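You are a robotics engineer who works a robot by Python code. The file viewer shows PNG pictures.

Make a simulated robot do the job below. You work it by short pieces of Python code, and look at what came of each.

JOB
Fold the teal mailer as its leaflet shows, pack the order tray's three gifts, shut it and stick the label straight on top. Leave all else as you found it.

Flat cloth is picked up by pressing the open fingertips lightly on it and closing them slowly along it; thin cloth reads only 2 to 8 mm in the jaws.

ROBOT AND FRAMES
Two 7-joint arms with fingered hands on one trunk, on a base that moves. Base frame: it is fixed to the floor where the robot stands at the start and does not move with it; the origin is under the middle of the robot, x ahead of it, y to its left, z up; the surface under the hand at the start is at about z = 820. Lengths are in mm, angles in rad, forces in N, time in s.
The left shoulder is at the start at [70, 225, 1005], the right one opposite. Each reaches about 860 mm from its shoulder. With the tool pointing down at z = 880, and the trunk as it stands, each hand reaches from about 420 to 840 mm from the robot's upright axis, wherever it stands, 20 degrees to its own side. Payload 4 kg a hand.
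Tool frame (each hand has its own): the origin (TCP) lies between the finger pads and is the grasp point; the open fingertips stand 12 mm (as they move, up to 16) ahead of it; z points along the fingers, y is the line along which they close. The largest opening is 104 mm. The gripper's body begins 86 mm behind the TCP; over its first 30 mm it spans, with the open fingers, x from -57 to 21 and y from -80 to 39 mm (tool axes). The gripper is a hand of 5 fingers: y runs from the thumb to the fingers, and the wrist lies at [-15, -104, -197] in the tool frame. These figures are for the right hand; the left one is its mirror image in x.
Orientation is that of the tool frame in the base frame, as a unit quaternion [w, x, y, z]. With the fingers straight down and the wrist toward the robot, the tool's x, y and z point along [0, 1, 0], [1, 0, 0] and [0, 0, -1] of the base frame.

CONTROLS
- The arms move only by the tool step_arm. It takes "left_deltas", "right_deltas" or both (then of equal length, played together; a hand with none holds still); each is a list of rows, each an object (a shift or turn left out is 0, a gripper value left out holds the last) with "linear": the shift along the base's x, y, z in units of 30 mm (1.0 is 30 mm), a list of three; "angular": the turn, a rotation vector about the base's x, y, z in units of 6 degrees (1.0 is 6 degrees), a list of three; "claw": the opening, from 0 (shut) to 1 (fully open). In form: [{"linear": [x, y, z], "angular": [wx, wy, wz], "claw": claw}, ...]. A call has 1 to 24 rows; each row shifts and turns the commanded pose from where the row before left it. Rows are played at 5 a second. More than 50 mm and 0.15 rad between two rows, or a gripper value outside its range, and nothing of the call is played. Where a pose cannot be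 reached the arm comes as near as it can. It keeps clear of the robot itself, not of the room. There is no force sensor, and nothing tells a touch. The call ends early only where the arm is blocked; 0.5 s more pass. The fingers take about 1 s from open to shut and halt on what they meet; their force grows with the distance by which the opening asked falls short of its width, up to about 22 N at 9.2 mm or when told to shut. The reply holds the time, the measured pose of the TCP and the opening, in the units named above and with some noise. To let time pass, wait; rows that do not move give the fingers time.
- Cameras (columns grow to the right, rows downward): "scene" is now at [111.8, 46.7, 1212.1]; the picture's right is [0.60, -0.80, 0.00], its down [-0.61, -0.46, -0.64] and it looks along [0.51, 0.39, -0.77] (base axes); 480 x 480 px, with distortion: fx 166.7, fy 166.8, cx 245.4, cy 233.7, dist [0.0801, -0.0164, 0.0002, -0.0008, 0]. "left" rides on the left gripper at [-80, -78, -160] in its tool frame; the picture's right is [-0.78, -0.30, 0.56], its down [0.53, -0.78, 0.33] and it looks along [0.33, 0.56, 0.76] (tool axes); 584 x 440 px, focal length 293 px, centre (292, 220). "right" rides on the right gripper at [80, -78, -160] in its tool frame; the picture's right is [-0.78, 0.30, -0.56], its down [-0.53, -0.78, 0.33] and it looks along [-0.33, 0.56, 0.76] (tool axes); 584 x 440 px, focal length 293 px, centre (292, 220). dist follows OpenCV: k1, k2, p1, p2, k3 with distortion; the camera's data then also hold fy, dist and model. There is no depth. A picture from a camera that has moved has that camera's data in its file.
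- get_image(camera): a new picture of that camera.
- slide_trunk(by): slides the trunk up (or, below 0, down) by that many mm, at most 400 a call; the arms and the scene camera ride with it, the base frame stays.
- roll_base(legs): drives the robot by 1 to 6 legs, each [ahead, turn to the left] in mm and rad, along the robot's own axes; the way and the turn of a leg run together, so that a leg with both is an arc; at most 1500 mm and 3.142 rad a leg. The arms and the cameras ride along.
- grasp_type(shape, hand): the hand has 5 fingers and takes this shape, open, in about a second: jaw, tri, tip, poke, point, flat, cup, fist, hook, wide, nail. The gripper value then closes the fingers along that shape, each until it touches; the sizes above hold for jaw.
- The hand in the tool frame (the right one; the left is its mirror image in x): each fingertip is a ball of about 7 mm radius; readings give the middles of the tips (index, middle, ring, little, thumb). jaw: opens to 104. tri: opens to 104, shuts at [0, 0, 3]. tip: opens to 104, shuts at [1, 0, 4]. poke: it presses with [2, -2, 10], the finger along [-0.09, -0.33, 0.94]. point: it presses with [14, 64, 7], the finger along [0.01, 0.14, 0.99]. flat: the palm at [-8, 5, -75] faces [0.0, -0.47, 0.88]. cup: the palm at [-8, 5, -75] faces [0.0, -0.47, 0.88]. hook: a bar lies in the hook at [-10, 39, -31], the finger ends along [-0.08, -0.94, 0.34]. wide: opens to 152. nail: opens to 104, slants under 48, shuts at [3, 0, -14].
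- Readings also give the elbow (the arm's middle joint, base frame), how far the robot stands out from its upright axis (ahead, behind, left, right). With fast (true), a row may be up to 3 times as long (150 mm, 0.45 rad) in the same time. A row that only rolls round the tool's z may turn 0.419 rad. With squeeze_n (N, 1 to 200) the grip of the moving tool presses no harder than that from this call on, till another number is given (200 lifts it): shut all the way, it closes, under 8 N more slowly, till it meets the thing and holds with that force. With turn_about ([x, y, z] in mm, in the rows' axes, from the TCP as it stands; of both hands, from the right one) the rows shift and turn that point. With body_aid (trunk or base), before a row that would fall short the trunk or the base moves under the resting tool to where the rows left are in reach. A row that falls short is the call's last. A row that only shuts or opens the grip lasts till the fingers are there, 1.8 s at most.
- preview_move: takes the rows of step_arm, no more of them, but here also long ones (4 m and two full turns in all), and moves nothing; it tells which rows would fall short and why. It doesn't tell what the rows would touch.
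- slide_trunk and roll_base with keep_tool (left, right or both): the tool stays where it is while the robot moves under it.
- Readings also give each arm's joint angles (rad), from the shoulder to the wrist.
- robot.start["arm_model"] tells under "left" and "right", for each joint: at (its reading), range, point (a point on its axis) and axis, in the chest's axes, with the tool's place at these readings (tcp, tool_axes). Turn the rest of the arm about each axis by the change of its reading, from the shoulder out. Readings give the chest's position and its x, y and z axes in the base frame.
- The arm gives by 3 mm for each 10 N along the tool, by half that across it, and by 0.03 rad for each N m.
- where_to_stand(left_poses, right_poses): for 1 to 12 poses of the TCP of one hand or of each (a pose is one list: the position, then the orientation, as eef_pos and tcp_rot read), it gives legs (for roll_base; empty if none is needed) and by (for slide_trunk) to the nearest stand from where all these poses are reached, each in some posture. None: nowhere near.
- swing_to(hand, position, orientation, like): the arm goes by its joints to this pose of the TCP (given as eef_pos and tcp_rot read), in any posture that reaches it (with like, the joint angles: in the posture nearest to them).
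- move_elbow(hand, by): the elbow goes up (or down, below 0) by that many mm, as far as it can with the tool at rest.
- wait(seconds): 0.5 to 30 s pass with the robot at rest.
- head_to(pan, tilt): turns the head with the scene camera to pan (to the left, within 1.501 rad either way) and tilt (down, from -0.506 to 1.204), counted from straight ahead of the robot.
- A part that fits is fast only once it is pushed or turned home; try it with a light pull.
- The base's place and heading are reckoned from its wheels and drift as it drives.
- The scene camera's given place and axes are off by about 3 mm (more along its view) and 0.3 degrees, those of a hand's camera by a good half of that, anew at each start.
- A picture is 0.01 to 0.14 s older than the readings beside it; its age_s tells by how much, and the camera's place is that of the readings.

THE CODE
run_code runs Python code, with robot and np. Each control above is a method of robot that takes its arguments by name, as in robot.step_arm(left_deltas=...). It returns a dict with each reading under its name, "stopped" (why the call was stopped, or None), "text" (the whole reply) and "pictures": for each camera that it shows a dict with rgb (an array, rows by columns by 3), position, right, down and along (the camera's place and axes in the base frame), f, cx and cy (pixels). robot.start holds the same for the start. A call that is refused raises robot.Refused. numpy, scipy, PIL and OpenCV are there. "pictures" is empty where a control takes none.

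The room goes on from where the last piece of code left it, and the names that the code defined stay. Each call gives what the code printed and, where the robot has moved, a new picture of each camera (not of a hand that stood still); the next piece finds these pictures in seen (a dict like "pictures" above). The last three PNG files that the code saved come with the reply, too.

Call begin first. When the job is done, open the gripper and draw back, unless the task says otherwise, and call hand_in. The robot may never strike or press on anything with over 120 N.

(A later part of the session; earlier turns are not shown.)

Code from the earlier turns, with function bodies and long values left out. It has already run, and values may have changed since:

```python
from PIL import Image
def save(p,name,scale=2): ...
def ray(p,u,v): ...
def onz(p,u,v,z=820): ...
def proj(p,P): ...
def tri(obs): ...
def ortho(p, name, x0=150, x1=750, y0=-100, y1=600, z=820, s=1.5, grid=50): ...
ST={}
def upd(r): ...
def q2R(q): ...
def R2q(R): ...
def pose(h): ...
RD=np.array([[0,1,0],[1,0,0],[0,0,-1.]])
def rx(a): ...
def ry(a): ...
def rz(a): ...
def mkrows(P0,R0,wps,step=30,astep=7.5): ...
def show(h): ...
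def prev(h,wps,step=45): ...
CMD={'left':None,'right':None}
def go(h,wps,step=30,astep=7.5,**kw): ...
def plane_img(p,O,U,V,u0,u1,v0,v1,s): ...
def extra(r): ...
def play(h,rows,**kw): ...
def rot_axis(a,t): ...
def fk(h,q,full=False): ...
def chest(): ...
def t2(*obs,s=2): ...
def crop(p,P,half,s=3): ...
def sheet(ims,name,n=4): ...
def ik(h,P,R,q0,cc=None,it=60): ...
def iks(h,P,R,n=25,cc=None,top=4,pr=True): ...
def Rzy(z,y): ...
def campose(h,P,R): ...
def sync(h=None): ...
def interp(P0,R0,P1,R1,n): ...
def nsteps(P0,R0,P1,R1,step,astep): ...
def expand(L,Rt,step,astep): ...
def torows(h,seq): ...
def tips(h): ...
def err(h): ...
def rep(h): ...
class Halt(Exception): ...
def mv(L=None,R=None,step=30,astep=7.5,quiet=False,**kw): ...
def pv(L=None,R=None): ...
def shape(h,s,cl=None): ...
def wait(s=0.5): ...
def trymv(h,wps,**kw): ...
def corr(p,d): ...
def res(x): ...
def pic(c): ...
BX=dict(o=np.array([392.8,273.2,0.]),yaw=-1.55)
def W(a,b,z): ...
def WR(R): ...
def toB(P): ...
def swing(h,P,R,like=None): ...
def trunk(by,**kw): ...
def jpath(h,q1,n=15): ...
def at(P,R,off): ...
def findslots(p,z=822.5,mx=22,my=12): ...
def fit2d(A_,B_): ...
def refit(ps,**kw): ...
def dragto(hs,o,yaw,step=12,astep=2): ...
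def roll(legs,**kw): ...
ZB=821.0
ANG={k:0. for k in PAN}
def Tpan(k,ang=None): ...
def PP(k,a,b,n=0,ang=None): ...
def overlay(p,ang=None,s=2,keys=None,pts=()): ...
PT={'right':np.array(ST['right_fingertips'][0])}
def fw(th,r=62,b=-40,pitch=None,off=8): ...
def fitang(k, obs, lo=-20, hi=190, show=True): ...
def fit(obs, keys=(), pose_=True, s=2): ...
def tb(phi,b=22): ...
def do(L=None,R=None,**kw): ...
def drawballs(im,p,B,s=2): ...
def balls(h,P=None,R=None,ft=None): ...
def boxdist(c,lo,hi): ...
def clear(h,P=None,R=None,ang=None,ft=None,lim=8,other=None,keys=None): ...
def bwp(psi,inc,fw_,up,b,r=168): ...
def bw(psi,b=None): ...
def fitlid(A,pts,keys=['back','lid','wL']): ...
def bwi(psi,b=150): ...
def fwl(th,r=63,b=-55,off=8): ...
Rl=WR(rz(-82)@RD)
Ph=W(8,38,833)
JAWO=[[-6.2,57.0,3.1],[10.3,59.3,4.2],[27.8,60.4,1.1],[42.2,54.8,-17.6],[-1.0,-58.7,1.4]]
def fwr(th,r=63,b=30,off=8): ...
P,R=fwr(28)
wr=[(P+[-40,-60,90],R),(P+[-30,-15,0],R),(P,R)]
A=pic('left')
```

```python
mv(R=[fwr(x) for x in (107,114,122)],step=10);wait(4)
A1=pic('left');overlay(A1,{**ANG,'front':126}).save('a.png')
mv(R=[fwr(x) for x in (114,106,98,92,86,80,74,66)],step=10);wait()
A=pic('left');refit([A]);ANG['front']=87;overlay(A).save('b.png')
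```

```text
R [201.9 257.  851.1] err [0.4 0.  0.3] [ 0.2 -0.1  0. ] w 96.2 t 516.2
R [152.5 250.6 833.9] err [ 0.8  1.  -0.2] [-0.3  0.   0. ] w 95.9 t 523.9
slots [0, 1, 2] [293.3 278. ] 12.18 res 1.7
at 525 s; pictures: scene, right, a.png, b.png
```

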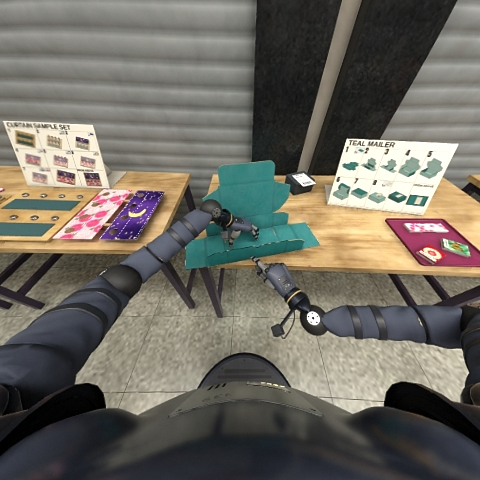

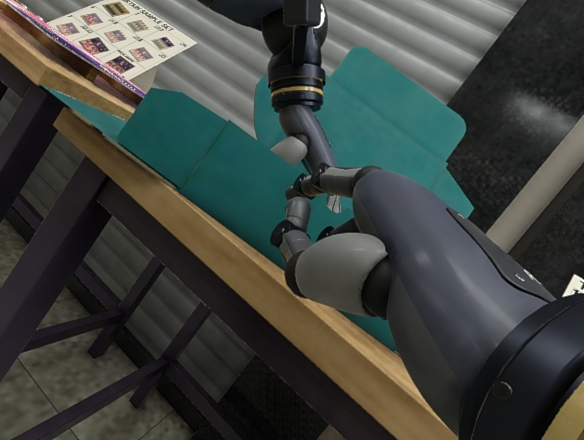

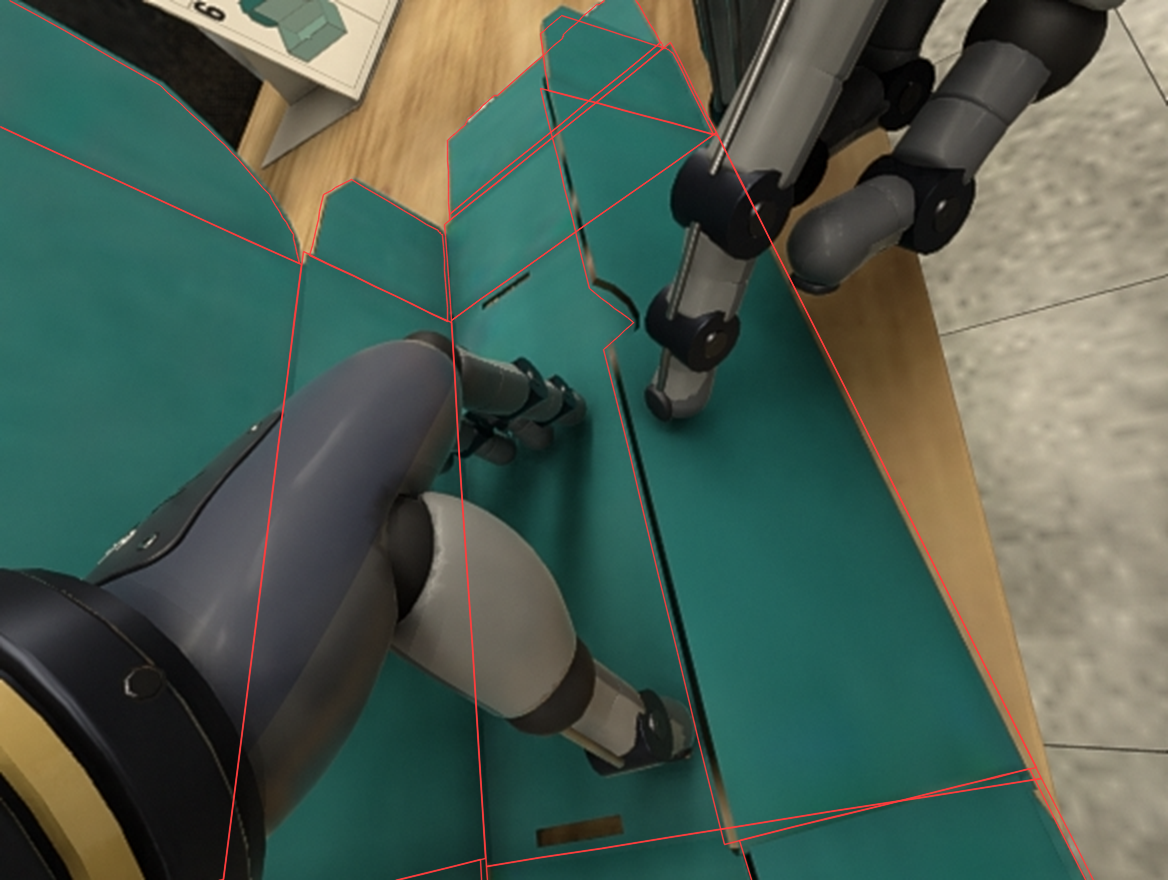

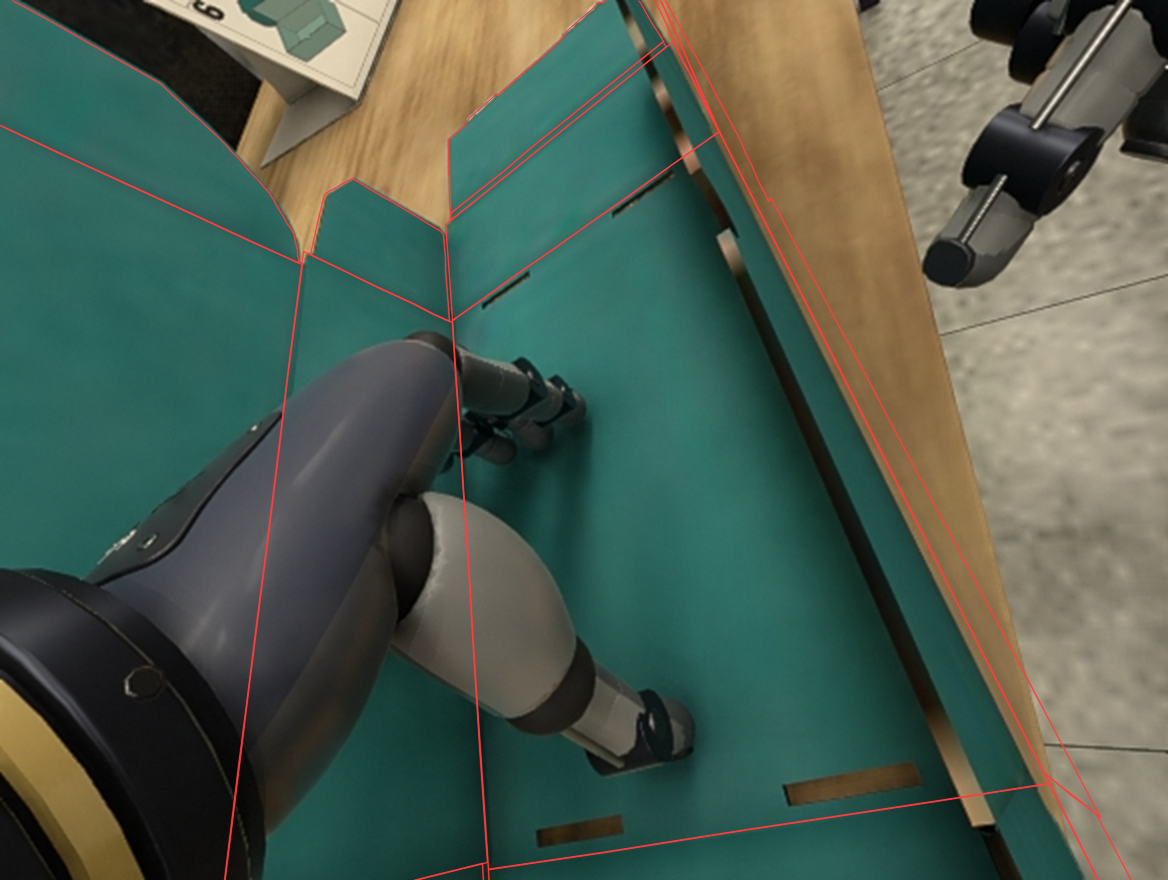

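```python
ANG['front']=97;fit([(A,'front',-155,117,985,826),(A,'front',-155,11,726,234)],['front'],pose_=False)
Rr=WR(rz(10)@ry(0)@RD)
def fwi(th,r=66,b=-65,off=8):
    t=np.radians(th);d=np.array([-np.cos(t),np.sin(t)]);n=np.array([np.sin(t),np.cos(t)]);c=np.array([-78,ZB])+r*d+off*n
    return at(W(c[0],b,c[1]),Rr,PT['right']),Rr
for th in (108,97,80):
    P,R=fwi(th);print(th,clear('right',P,R,{**ANG,'front':min(ANG['front'],th)},other=balls('left')))
P,R=fwi(106)
do(R=[(CMD['right'][0]+[-10,-40,50],),(P+[-20,-10,50],R),(P+[0,0,40],R),(P,R)],step=20)
do(R=[fwi(x) for x in (98,90,84,79)],step=8);wait()
A1=pic('left');overlay(A1,{**ANG,'front':80}).save('a.png')
do(R=[fwi(x) for x in (86,94,102)],step=8);wait()
A=pic('left');refit([A]);ANG['front']=87;overlay(A).save('b.png')
```

```text
o [293.3 278. ] yaw 12.2 {'front': np.float64(95.3)} res [3.  2.3]
108 [(6, 'thumb', 'front')]
97 [(5, 'tip0', 'front'), (7, 'dip0', 'front')]
80 [(3, 'tip0', 'front')]
PV ['every row is in reach']
R [207.5 170.1 885. ] err [ 0.4  0.9 -0.6] [ 0.1  0.2 -0. ] w 95.9 t 530.5
PV ['every row is in reach']
R [176.3 163.2 890.1] err [-0.8  0.4 -0.6] [ 0.2  0.  -0. ] w 0.1 t 532.4
PV ['every row is in reach']
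R [204.  168.8 887.8] err [1.2 0.5 0.5] [ 0.1  0.2 -0. ] w 0.1 t 535.9
slots [0, 1, 2, 3] [293.9 277.1] 12.16 res 1.4
at 537 s; pictures: scene, right, a.png, b.png
```

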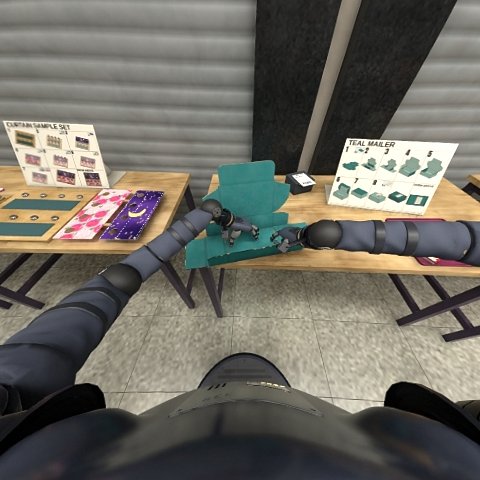

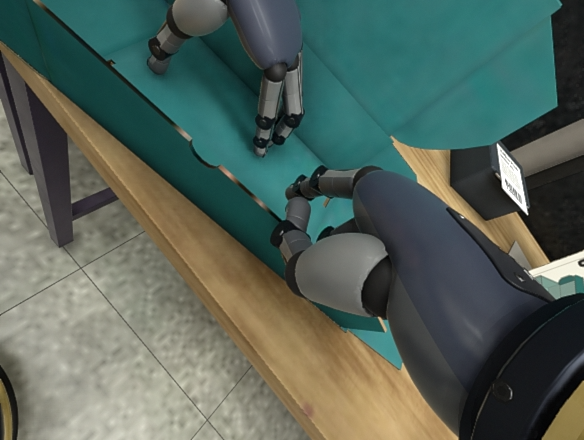

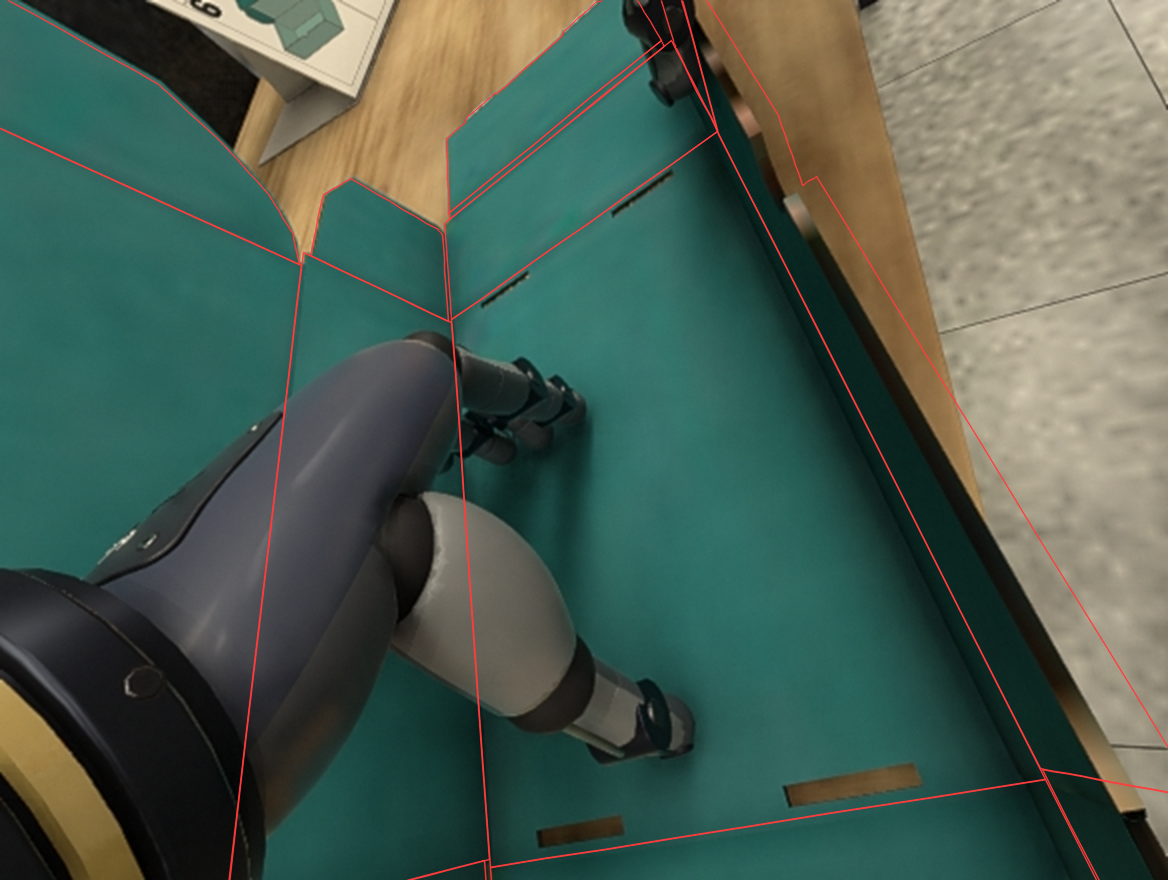

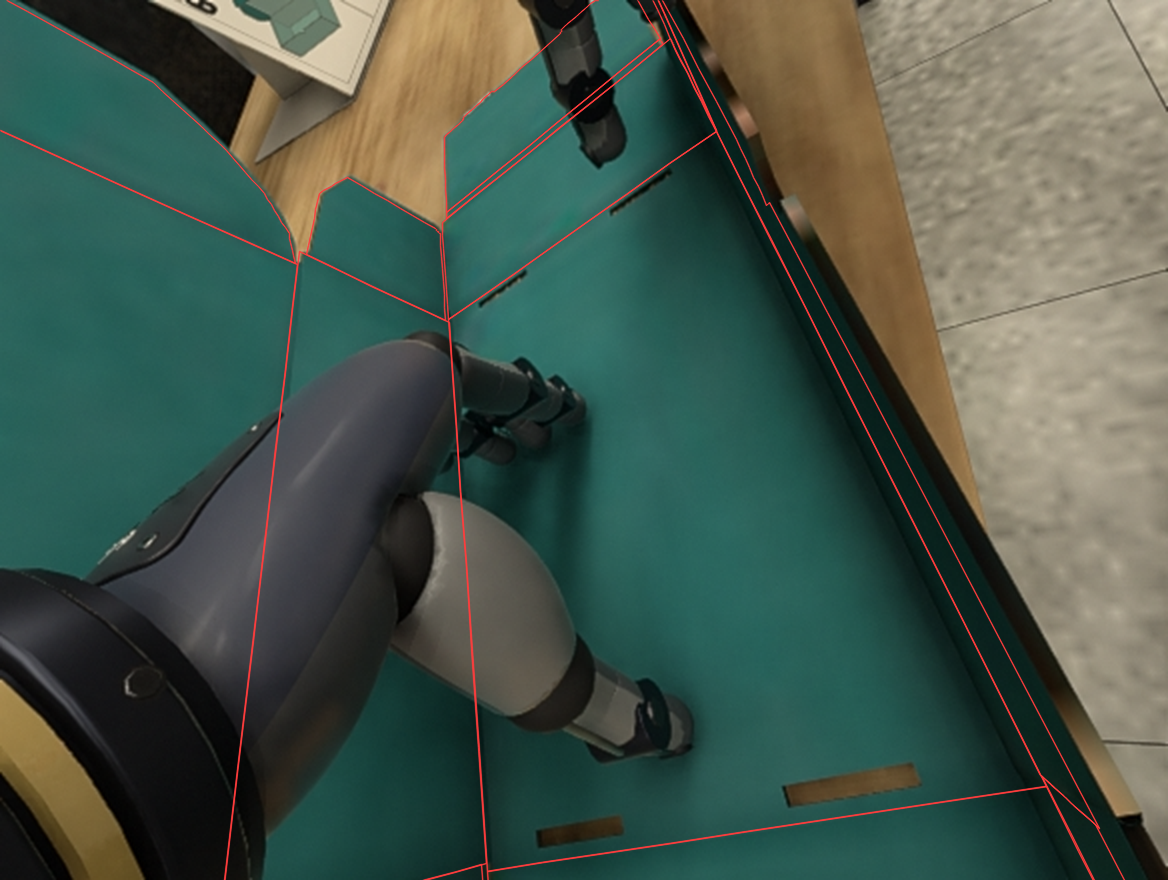

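```python
fit([(A,'front',-155,117,1130,816),(A,'front',-155,11,794,199)],['front'],pose_=False)
def earp(k,th,r=55,hgt=38,off=8.5,pitch=36,yaw=None):
    h='left' if k[-1]=='L' else 'right';s_=1 if h=='left' else -1;fr=k[0]=='f'
    c=PP(k,(-78-hgt) if fr else (78+hgt),s_*(117+r),-off,{**ANG,k:th})
    if yaw is None: yaw=np.interp(th,[0,90,125],[62,72,78]) if fr else np.interp(th,[0,90,125],[88,80,76])
    R=WR(rz(-s_*yaw)@ry(-pitch)@RD);return at(c,R,PT[h]),R
for k in ('feR','beR'):
    for th in (-12,0,30,60,90,125):
        P,R=earp(k,th);print(k,th,(P+R@[-15,-104,-197]).round(),clear('right',P,R,{**ANG,k:max(0,th),**({'feR':95} if k=='beR' else {})},other=balls('left')))
P,R=earp('feR',-14)
wr=[(CMD['right'][0]+[0,0,50],),(P+[0,0,90],R),(P,R)]
pv(R=wr+[earp('feR',x) for x in (30,60,90,125)])
```

```text
o [293.9 277.1] yaw 12.2 {'front': np.float64(84.7)} res [4.2 4.7]
feR -12 [ 190. -157.  924.] []
feR 0 [ 201. -157.  925.] [(-1, 'tip0', 'feR'), (1, 'dip0', 'feR')]
feR 30 [ 243. -150.  927.] [(-2, 'tip0', 'feR'), (5, 'dip0', 'feR')]
feR 60 [ 277. -130.  930.] [(-2, 'tip0', 'feR'), (8, 'dip0', 'feR')]
feR 90 [ 297. -102.  931.] [(-2, 'tip0', 'feR')]
feR 125 [311. -69. 930.] [(-2, 'tip0', 'feR'), (6, 'dip0', 'feR')]
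beR -12 [ 503. -106.  922.] [(4, 'dip0', 'beR'), (7, 'mp0', 'beR')]
beR 0 [ 493. -112.  924.] [(-7, 'dip0', 'beR'), (-2, 'tip0', 'beR'), (2, 'mp0', 'beR')]
beR 30 [ 453. -118.  929.] [(-3, 'tip0', 'beR'), (-1, 'dip0', 'beR'), (7, 'mp0', 'beR')]
beR 60 [ 416. -108.  933.] [(-3, 'tip0', 'beR'), (4, 'dip0', 'beR')]
beR 90 [388. -87. 935.] [(-2, 'tip0', 'beR')]
beR 125 [368. -56. 934.] [(-1, 'tip0', 'beR')]
PV ['every row is in reach']
at 539 s; pictures: scene
```

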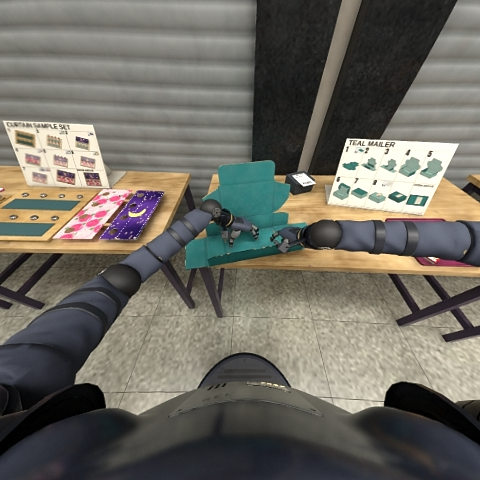

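```python
LEAF=np.array([[462,-128,820],[645,-128,1068]],float)
_clear=clear
def clear(h,P=None,R=None,ang=None,ft=None,lim=8,other=None,keys=None):
    out=_clear(h,P,R,ang,ft,lim,other,keys)
    for c,r,n in balls(h,P,R,ft):
        d_=LEAF[1]-LEAF[0];t=np.clip((c-LEAF[0])@d_/(d_@d_),0,1);q=LEAF[0]+t*d_;q[1]=min(q[1],c[1]);d=np.linalg.norm(c-q)-r
        if d<lim+20: out.append((round(float(d)),n,'LEAFLET'))
    out.sort();return out
mv(R=wr,step=25)
mv(R=[earp('feR',x) for x in (0,15,30,45,60,75,90,105,122)],step=10);wait(2)
A1=pic('left');B1=pic('right');overlay(B1,{**ANG,'feR':122}).save('a.png')
mv(R=[earp('feR',x) for x in (110,98,86,74,62)],step=10);wait()
A=pic('left');B=pic('right');refit([A]);ANG['feR']=92;overlay(A).save('b.png');overlay(B).save('c.png')
```

```text
R [228.3  39.8 825.7] err [ 0.3 -0.2  0.4] [-0.  -0.1  0.1] w 0.1 t 544.5
R [294.9 121.7 838.4] err [-2.  -6.8  6.3] [ 1.7 -0.5 -0. ] w 96.3 t 548.8
R [294.7  71.3 831.9] err [ 0.  -0.4  0.5] [ 0.1 -0.   0. ] w 95.9 t 554.7
few slots []
at 556 s; pictures: scene, right, a.png, b.png, c.png
```

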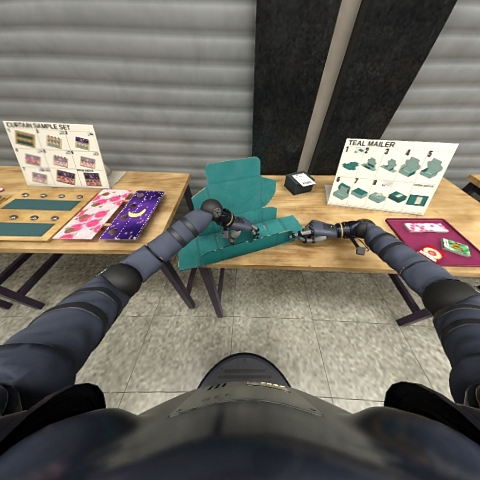

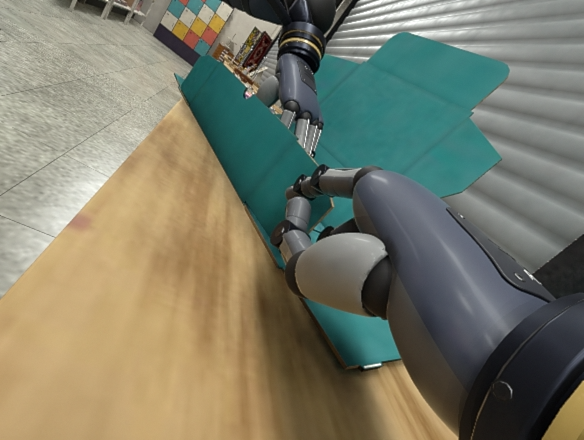

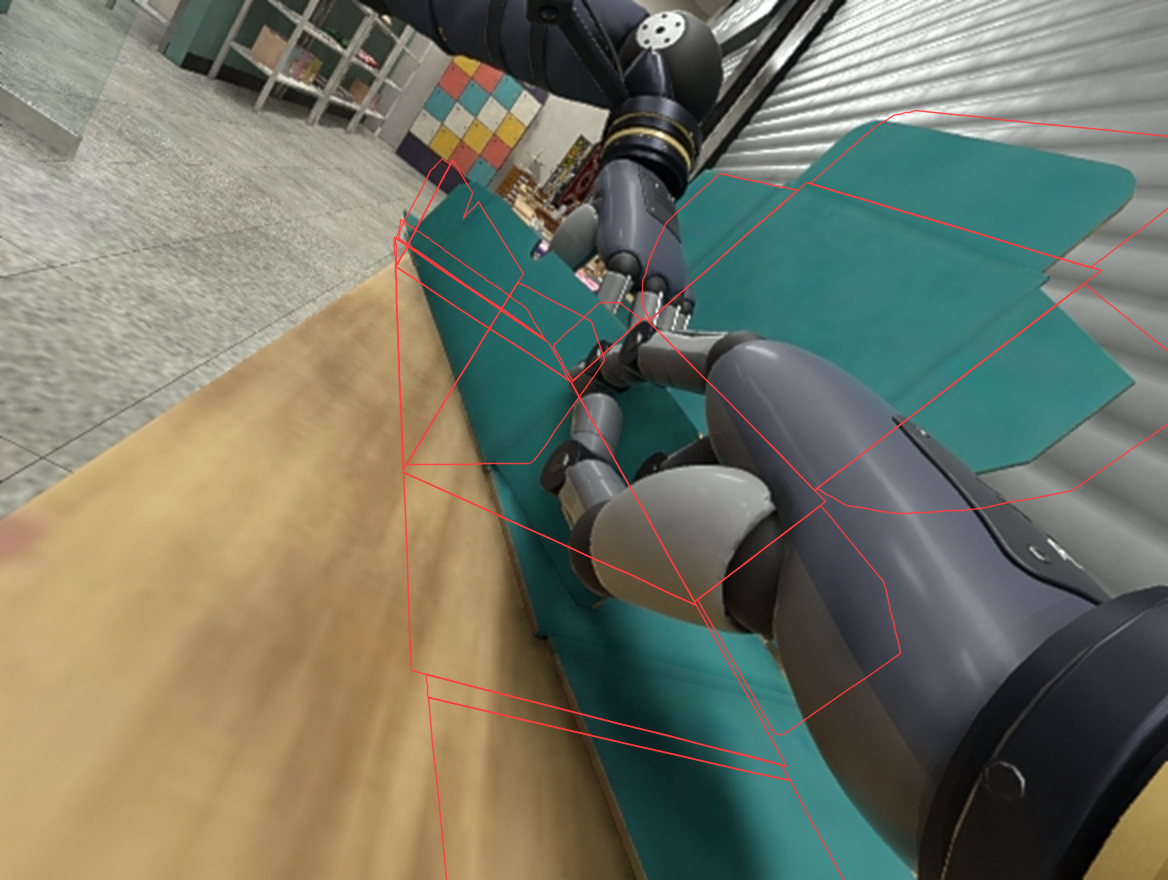

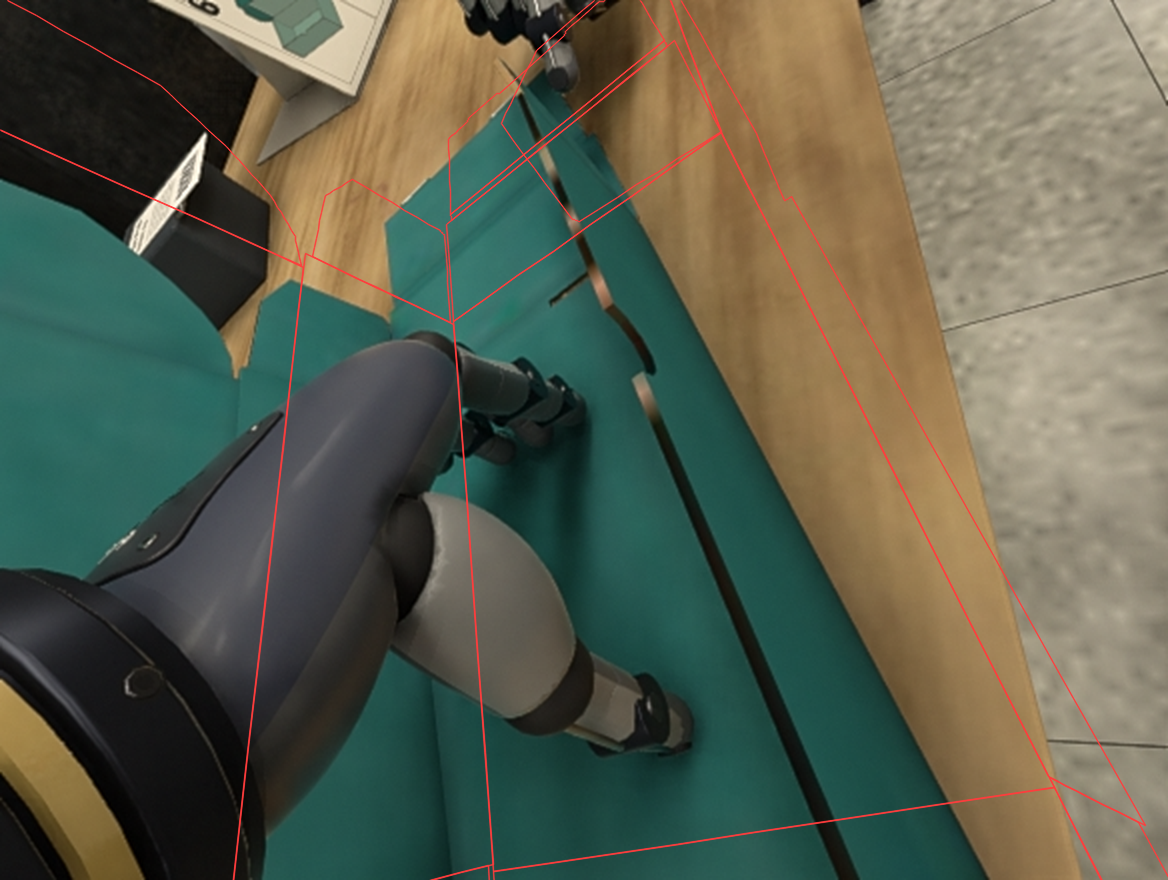

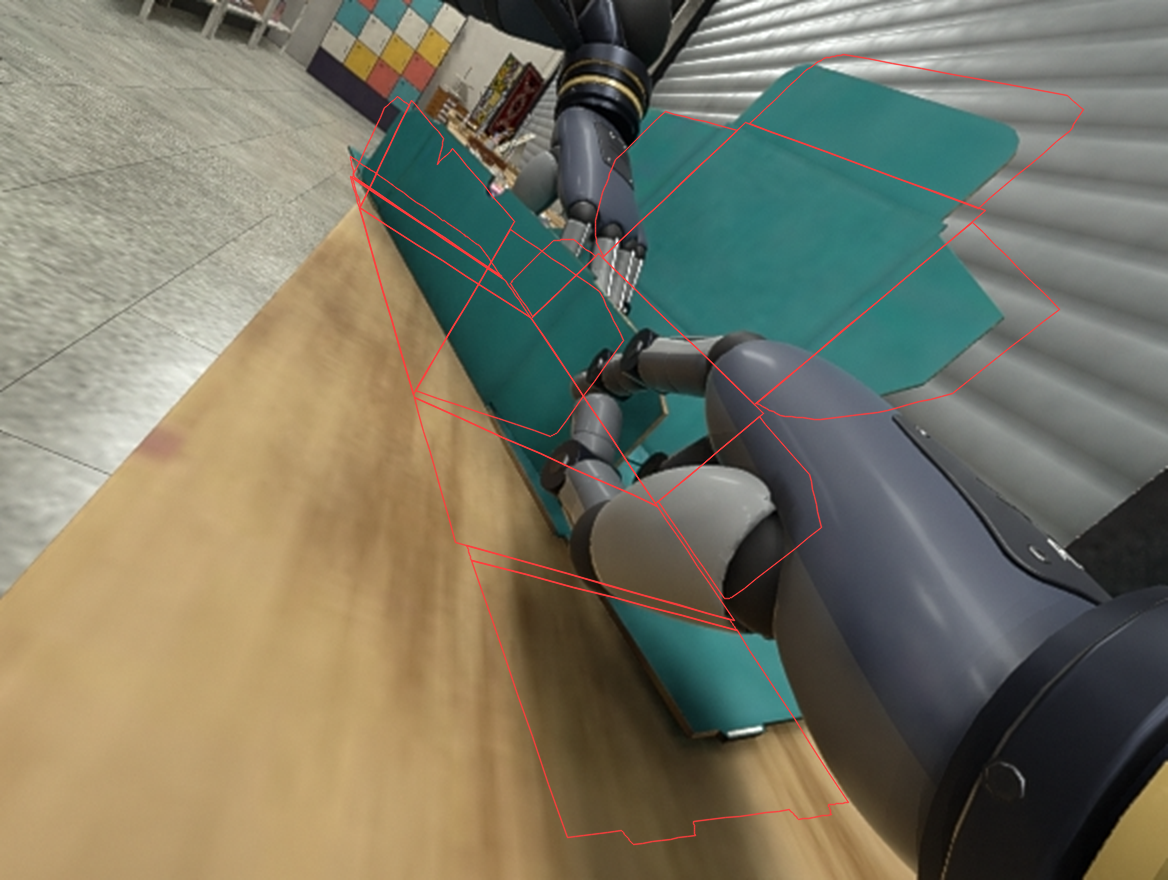

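```python
ANG.update(front=105,feR=20);BX['yaw']=24;BX['o']=np.array([310,300,0.])
fit([(A,'siR',71,-278.5,386,223),(A,'beR',136,-188,292,280),(A,'lid',155,-108.5,238,377),(A,'front',-155,11,641,377),(A,'front',-155,-11,607,308),
     (B,'siR',-71,-278.5,692,737),(B,'wR',274,-176,1003,317),(B,'lid',304,-108.5,941,221),(B,'base',-78,-119,493,412),(B,'soR',-78,-197.5,558,535),(B,'feR',-136,-188,668,412),(A,'feR',-136,-188,502,60)],['front','back','feR'])
overlay(A).save('a.png');overlay(B).save('b.png');print(toB(tips('left')).round())
```

```text
o [320.4 311.9] yaw 17.9 {'front': np.float64(91.5), 'back': np.float64(82.3), 'feR': np.float64(7.0)} res [2.4 1.4 1.  2.1 1.5 2.3 1.8 1.9 0.5 1.4 2.4 2.5]
[[-26. -49. 830.]
 [-10. -50. 830.]
 [  7. -50. 834.]
 [ 23. -45. 853.]
 [-25.  65. 829.]]
at 556 s; pictures: a.png, b.png
```

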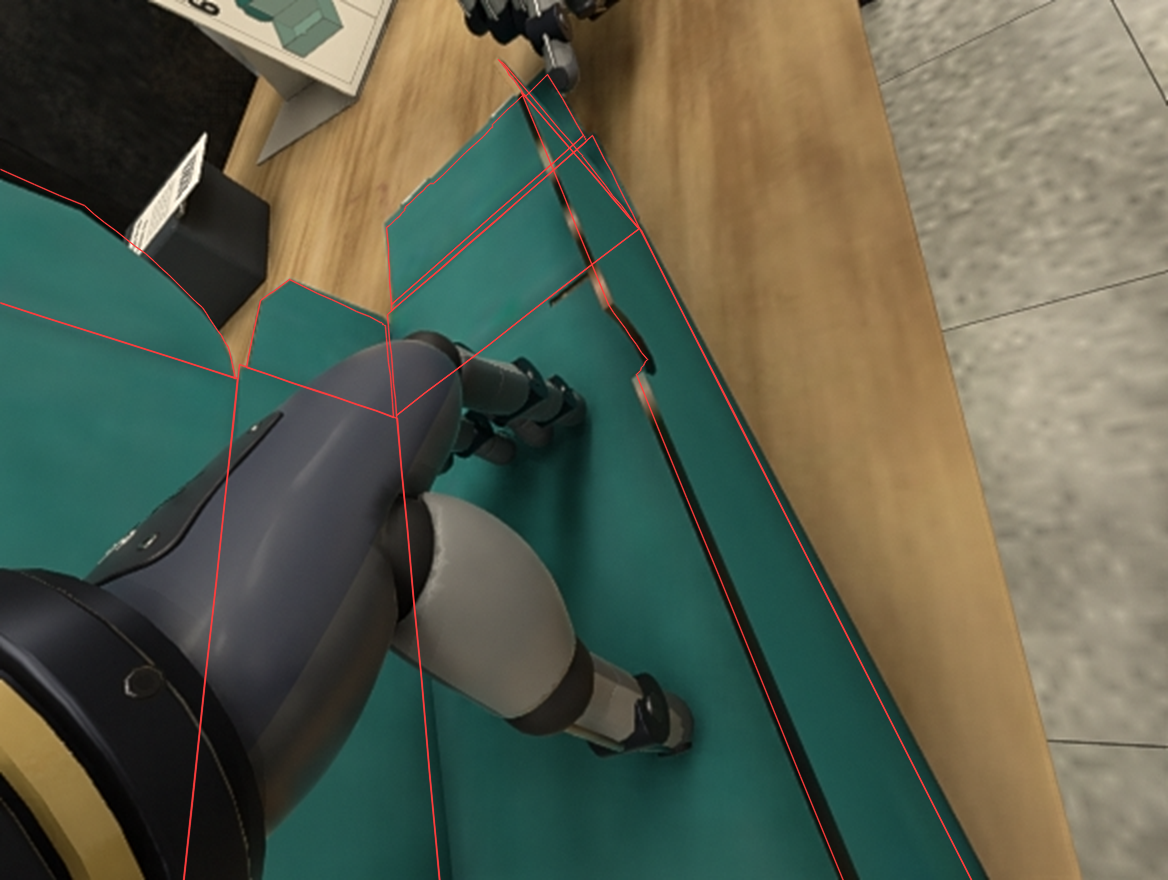

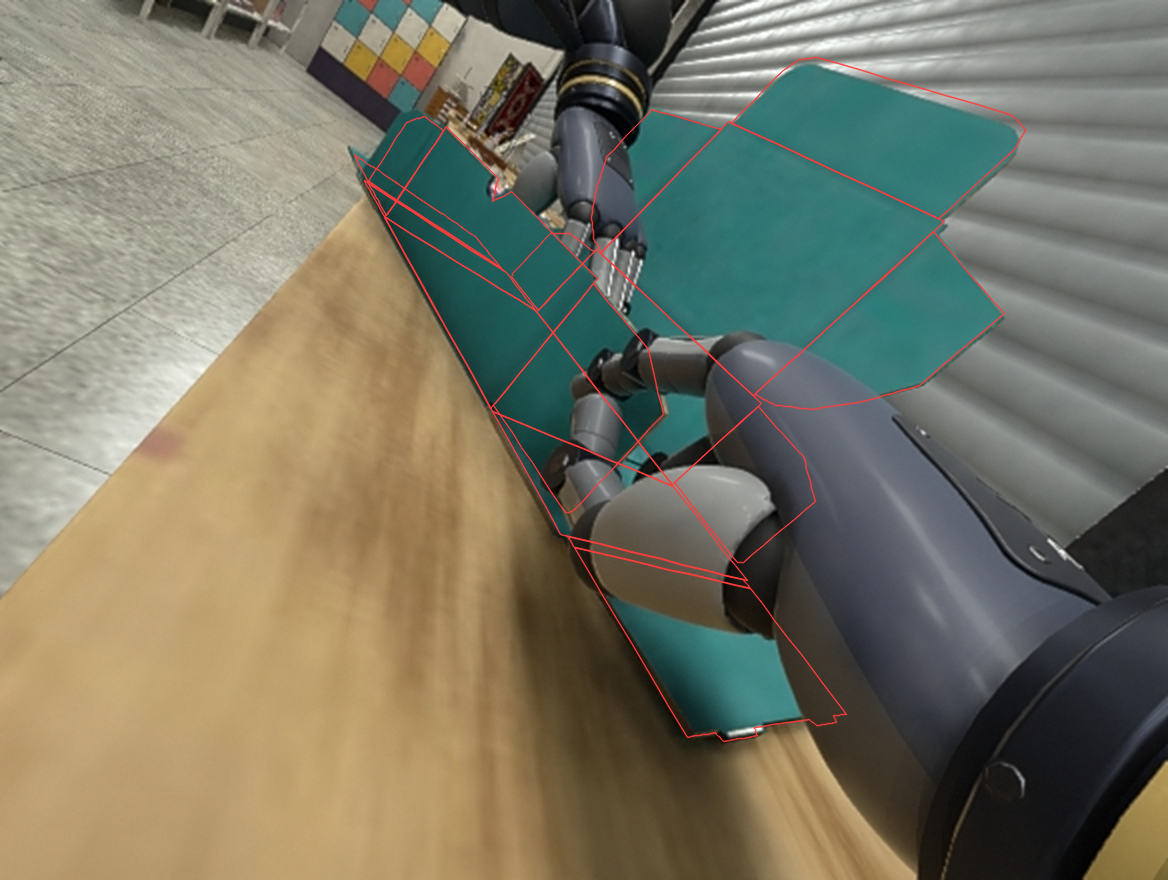

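```python
bx=dict(BX);an=dict(ANG)
ANG.update(feR=20,front=95)
fit([(B1,'base',-78,-119,492,468),(B1,'soR',-78,-197.5,543,637),(B1,'feR',-82,-188,598,606),(B1,'wR',274,-176,1134,382),(B1,'lid',304,-108.5,1042,272),(B1,'front',-155,-11,545,252),(B1,'feL',-136,188,470,181)],['front','feR'])
im=overlay(B1,s=4).crop((800,700,1600,1400));im.save('a.png')
Image.fromarray(B1['rgb']).resize((584*4,440*4),Image.LANCZOS).crop((800,700,1600,1400)).point(lambda v:min(255,v*1.8)).save('b.png')
overlay(A1).save('c.png')
BX.update(bx);ANG.update(an)
```

```text
o [317.7 313.8] yaw 16.1 {'front': np.float64(95.5), 'feR': np.float64(28.5)} res [3.8 2.5 1.7 2.7 3.8 1.1 4.6]
at 556 s; pictures: a.png, b.png, c.png
```

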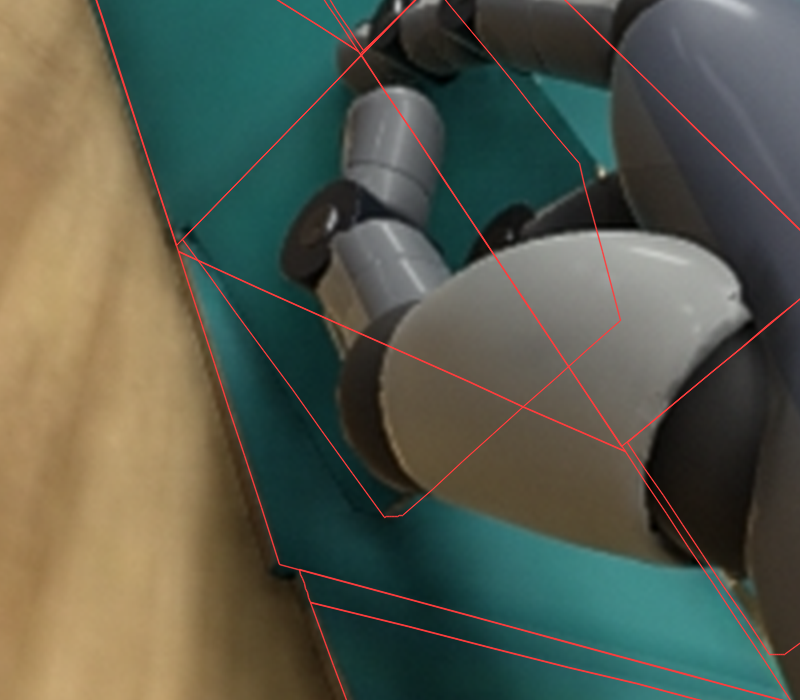

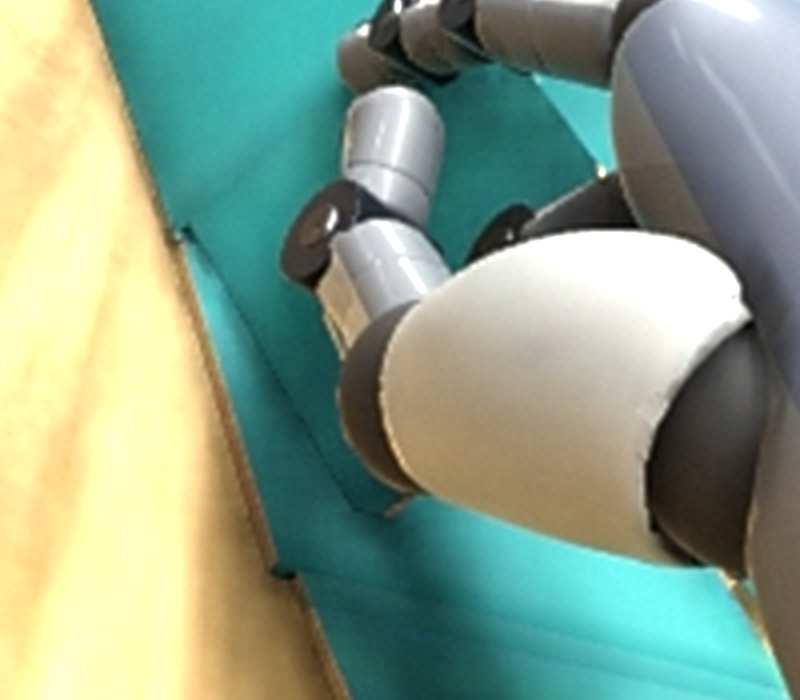

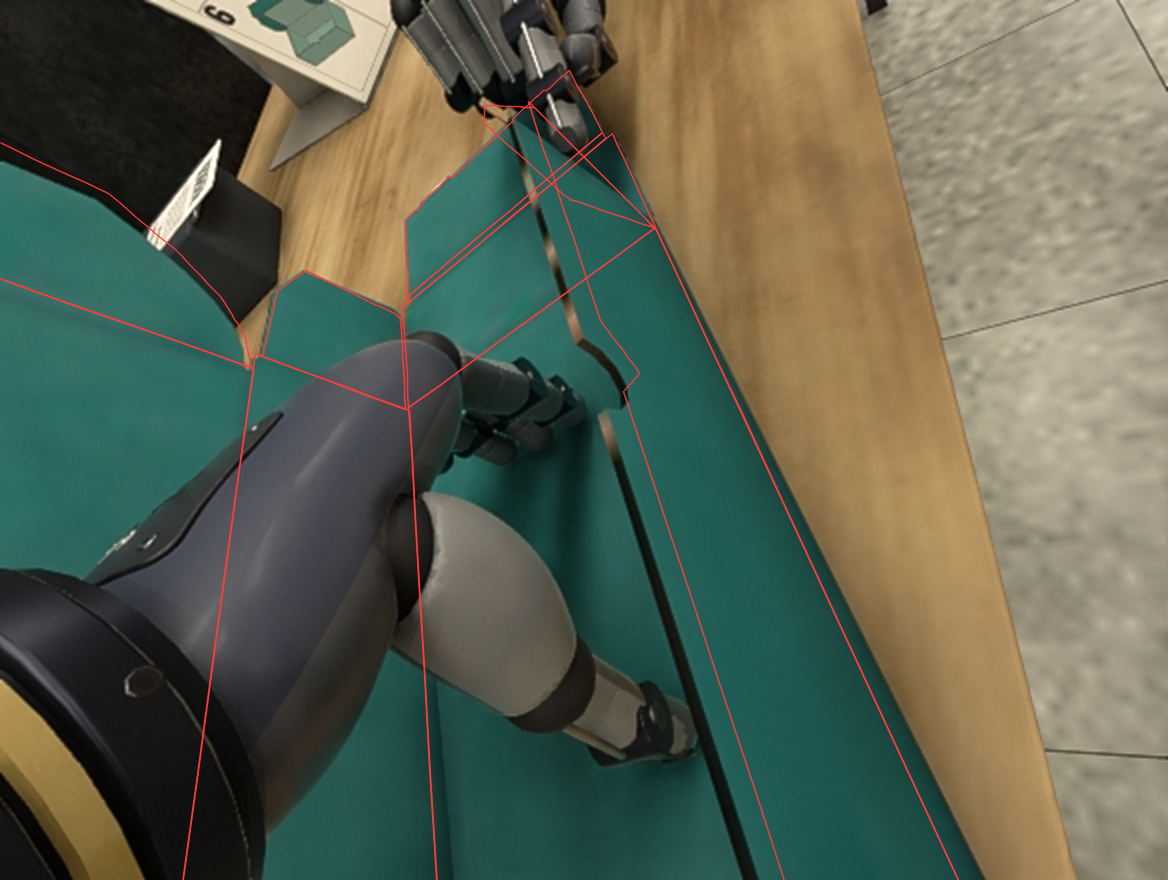

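```python
do(R=[(CMD['right'][0]+[-15,-30,20],),([200,-20,960],rz(45)@ry(-20)@RD)])
mv(L=[(CMD['left'][0]+[0,0,15],)],step=5);wait()
A=pic('left');B=pic('right');refit([A,B])
Rl=WR(rz(-90)@RD)
for a_ in (-45,-50,-55,-60,-64): print(a_,clear('left',W(a_,6,839),Rl,lim=6,keys=['front']))
do(L=[(W(-42,6,839),Rl)],step=8,astep=3);wait();overlay(pic('right')).save('a.png')
```

```text
PV ['every row is in reach']
R [197.4 -19.8 959.8] err [-2.6  0.2 -0.2] [-0.2 -0.2 -0.3] w 95.9 t 560.2
L [293.5 317.3 837.7] err [ 1.4  0.1 -1.3] [-0.1  0.1 -0.1] w 99.1 t 561.4
few slots []
-45 []
-50 [(4, 'pp0', 'front'), (6, 'pip0', 'front')]
-55 [(-1, 'pp0', 'front'), (1, 'pip0', 'front'), (3, 'mp0', 'front'), (4, 'dip0', 'front'), (4, 'tmcp', 'front')]
-60 [(-6, 'pp0', 'front'), (-4, 'pip0', 'front'), (-2, 'mp0', 'front'), (-1, 'dip0', 'front'), (-1, 'tmcp', 'front'), (3, 'tip0', 'front'), (4, 'mcp0', 'front')]
-64 [(-9, 'pp0', 'front'), (-8, 'pip0', 'front'), (-6, 'mp0', 'front'), (-5, 'dip0', 'front'), (-5, 'tmcp', 'front'), (-1, 'tip0', 'front'), (0, 'tIP', 'front')]
PV ['every row is in reach']
L [279.7 304.  836.8] err [ 1.2 -0.7 -2.2] [-0.1  0.1 -0.1] w 96.0 t 563.7
at 565 s; pictures: scene, right, left, a.png
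```

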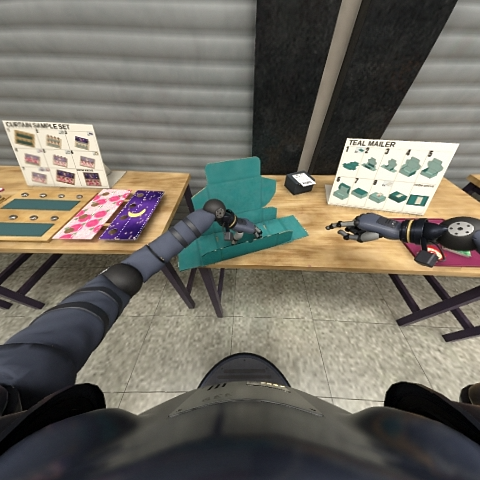

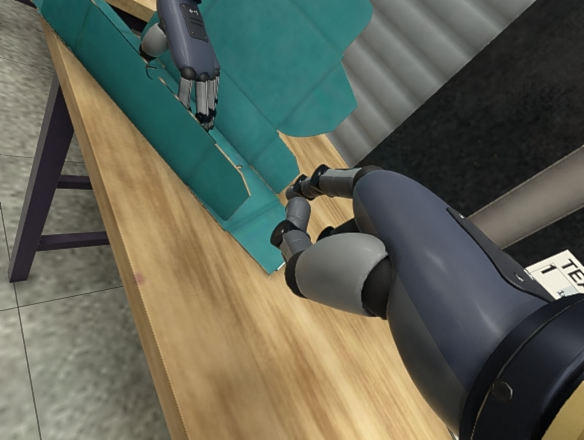

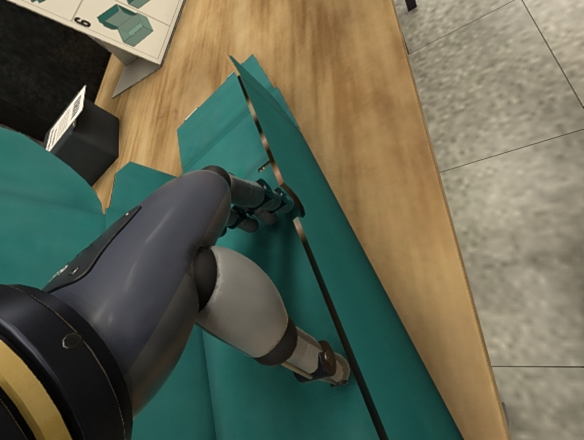

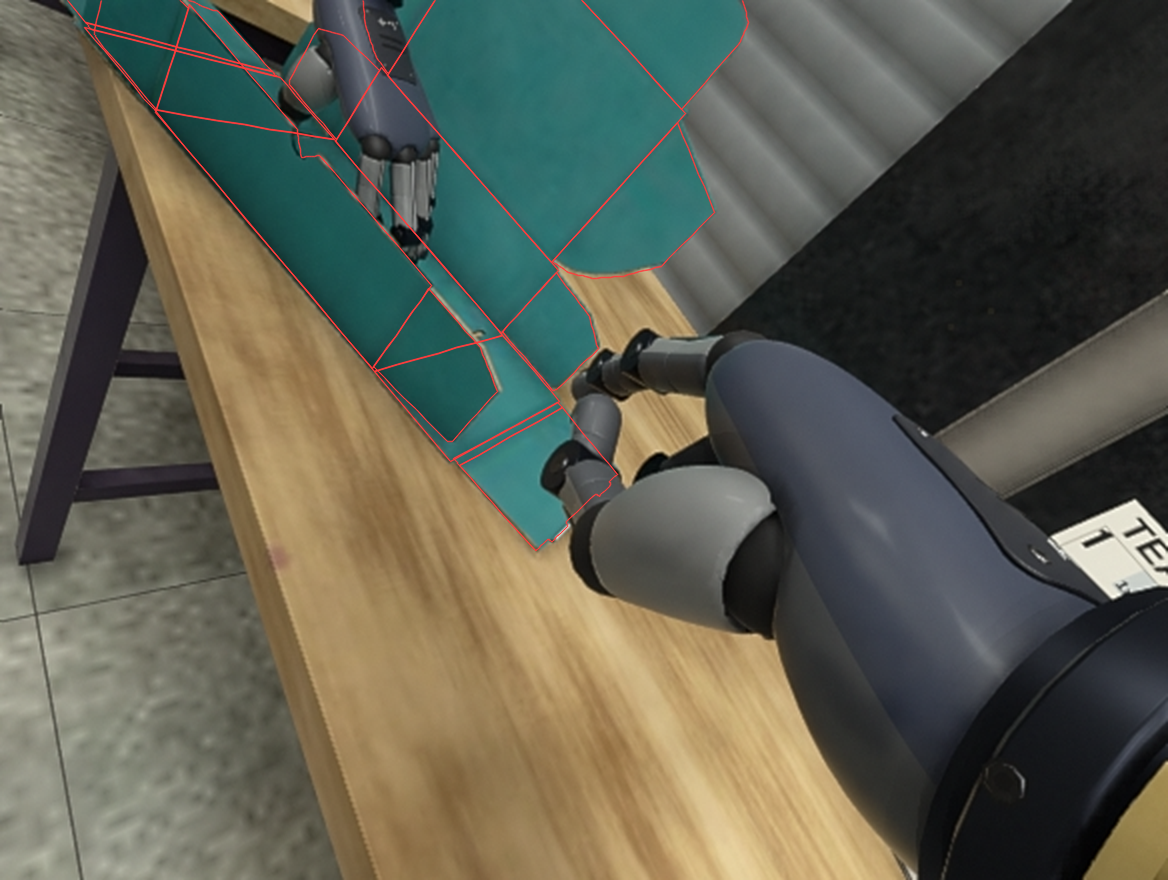

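```python
do(L=[(W(-55,6,841),Rl)],step=5)
dragto(['left'],[278,302],7,step=8,astep=2);wait()
B=pic('right');overlay(B).save('a.png')
dragto(['left'],[238,297],-1,step=8,astep=2);wait()
B=pic('right');A=pic('left');overlay(B).save('b.png');overlay(A).save('c.png')
```

```text
PV ['every row is in reach']
L [267.2 300.6 838.5] err [ 1.  -0.1 -2.5] [-0.1 -0.   0. ] w 96.0 t 567.9
PV ['every row is in reach']
L [223.3 301.9 838.5] err [ 0.6  0.6 -2.5] [-0.1 -0.4 -0.1] w 96.0 t 569.7
PV ['every row is in reach']
L [183.1 304.9 839.4] err [-0.   0.9 -1.6] [-0.2  0.   0.2] w 97.4 t 572.9
at 574 s; pictures: scene, left, a.png, b.png, c.png
```

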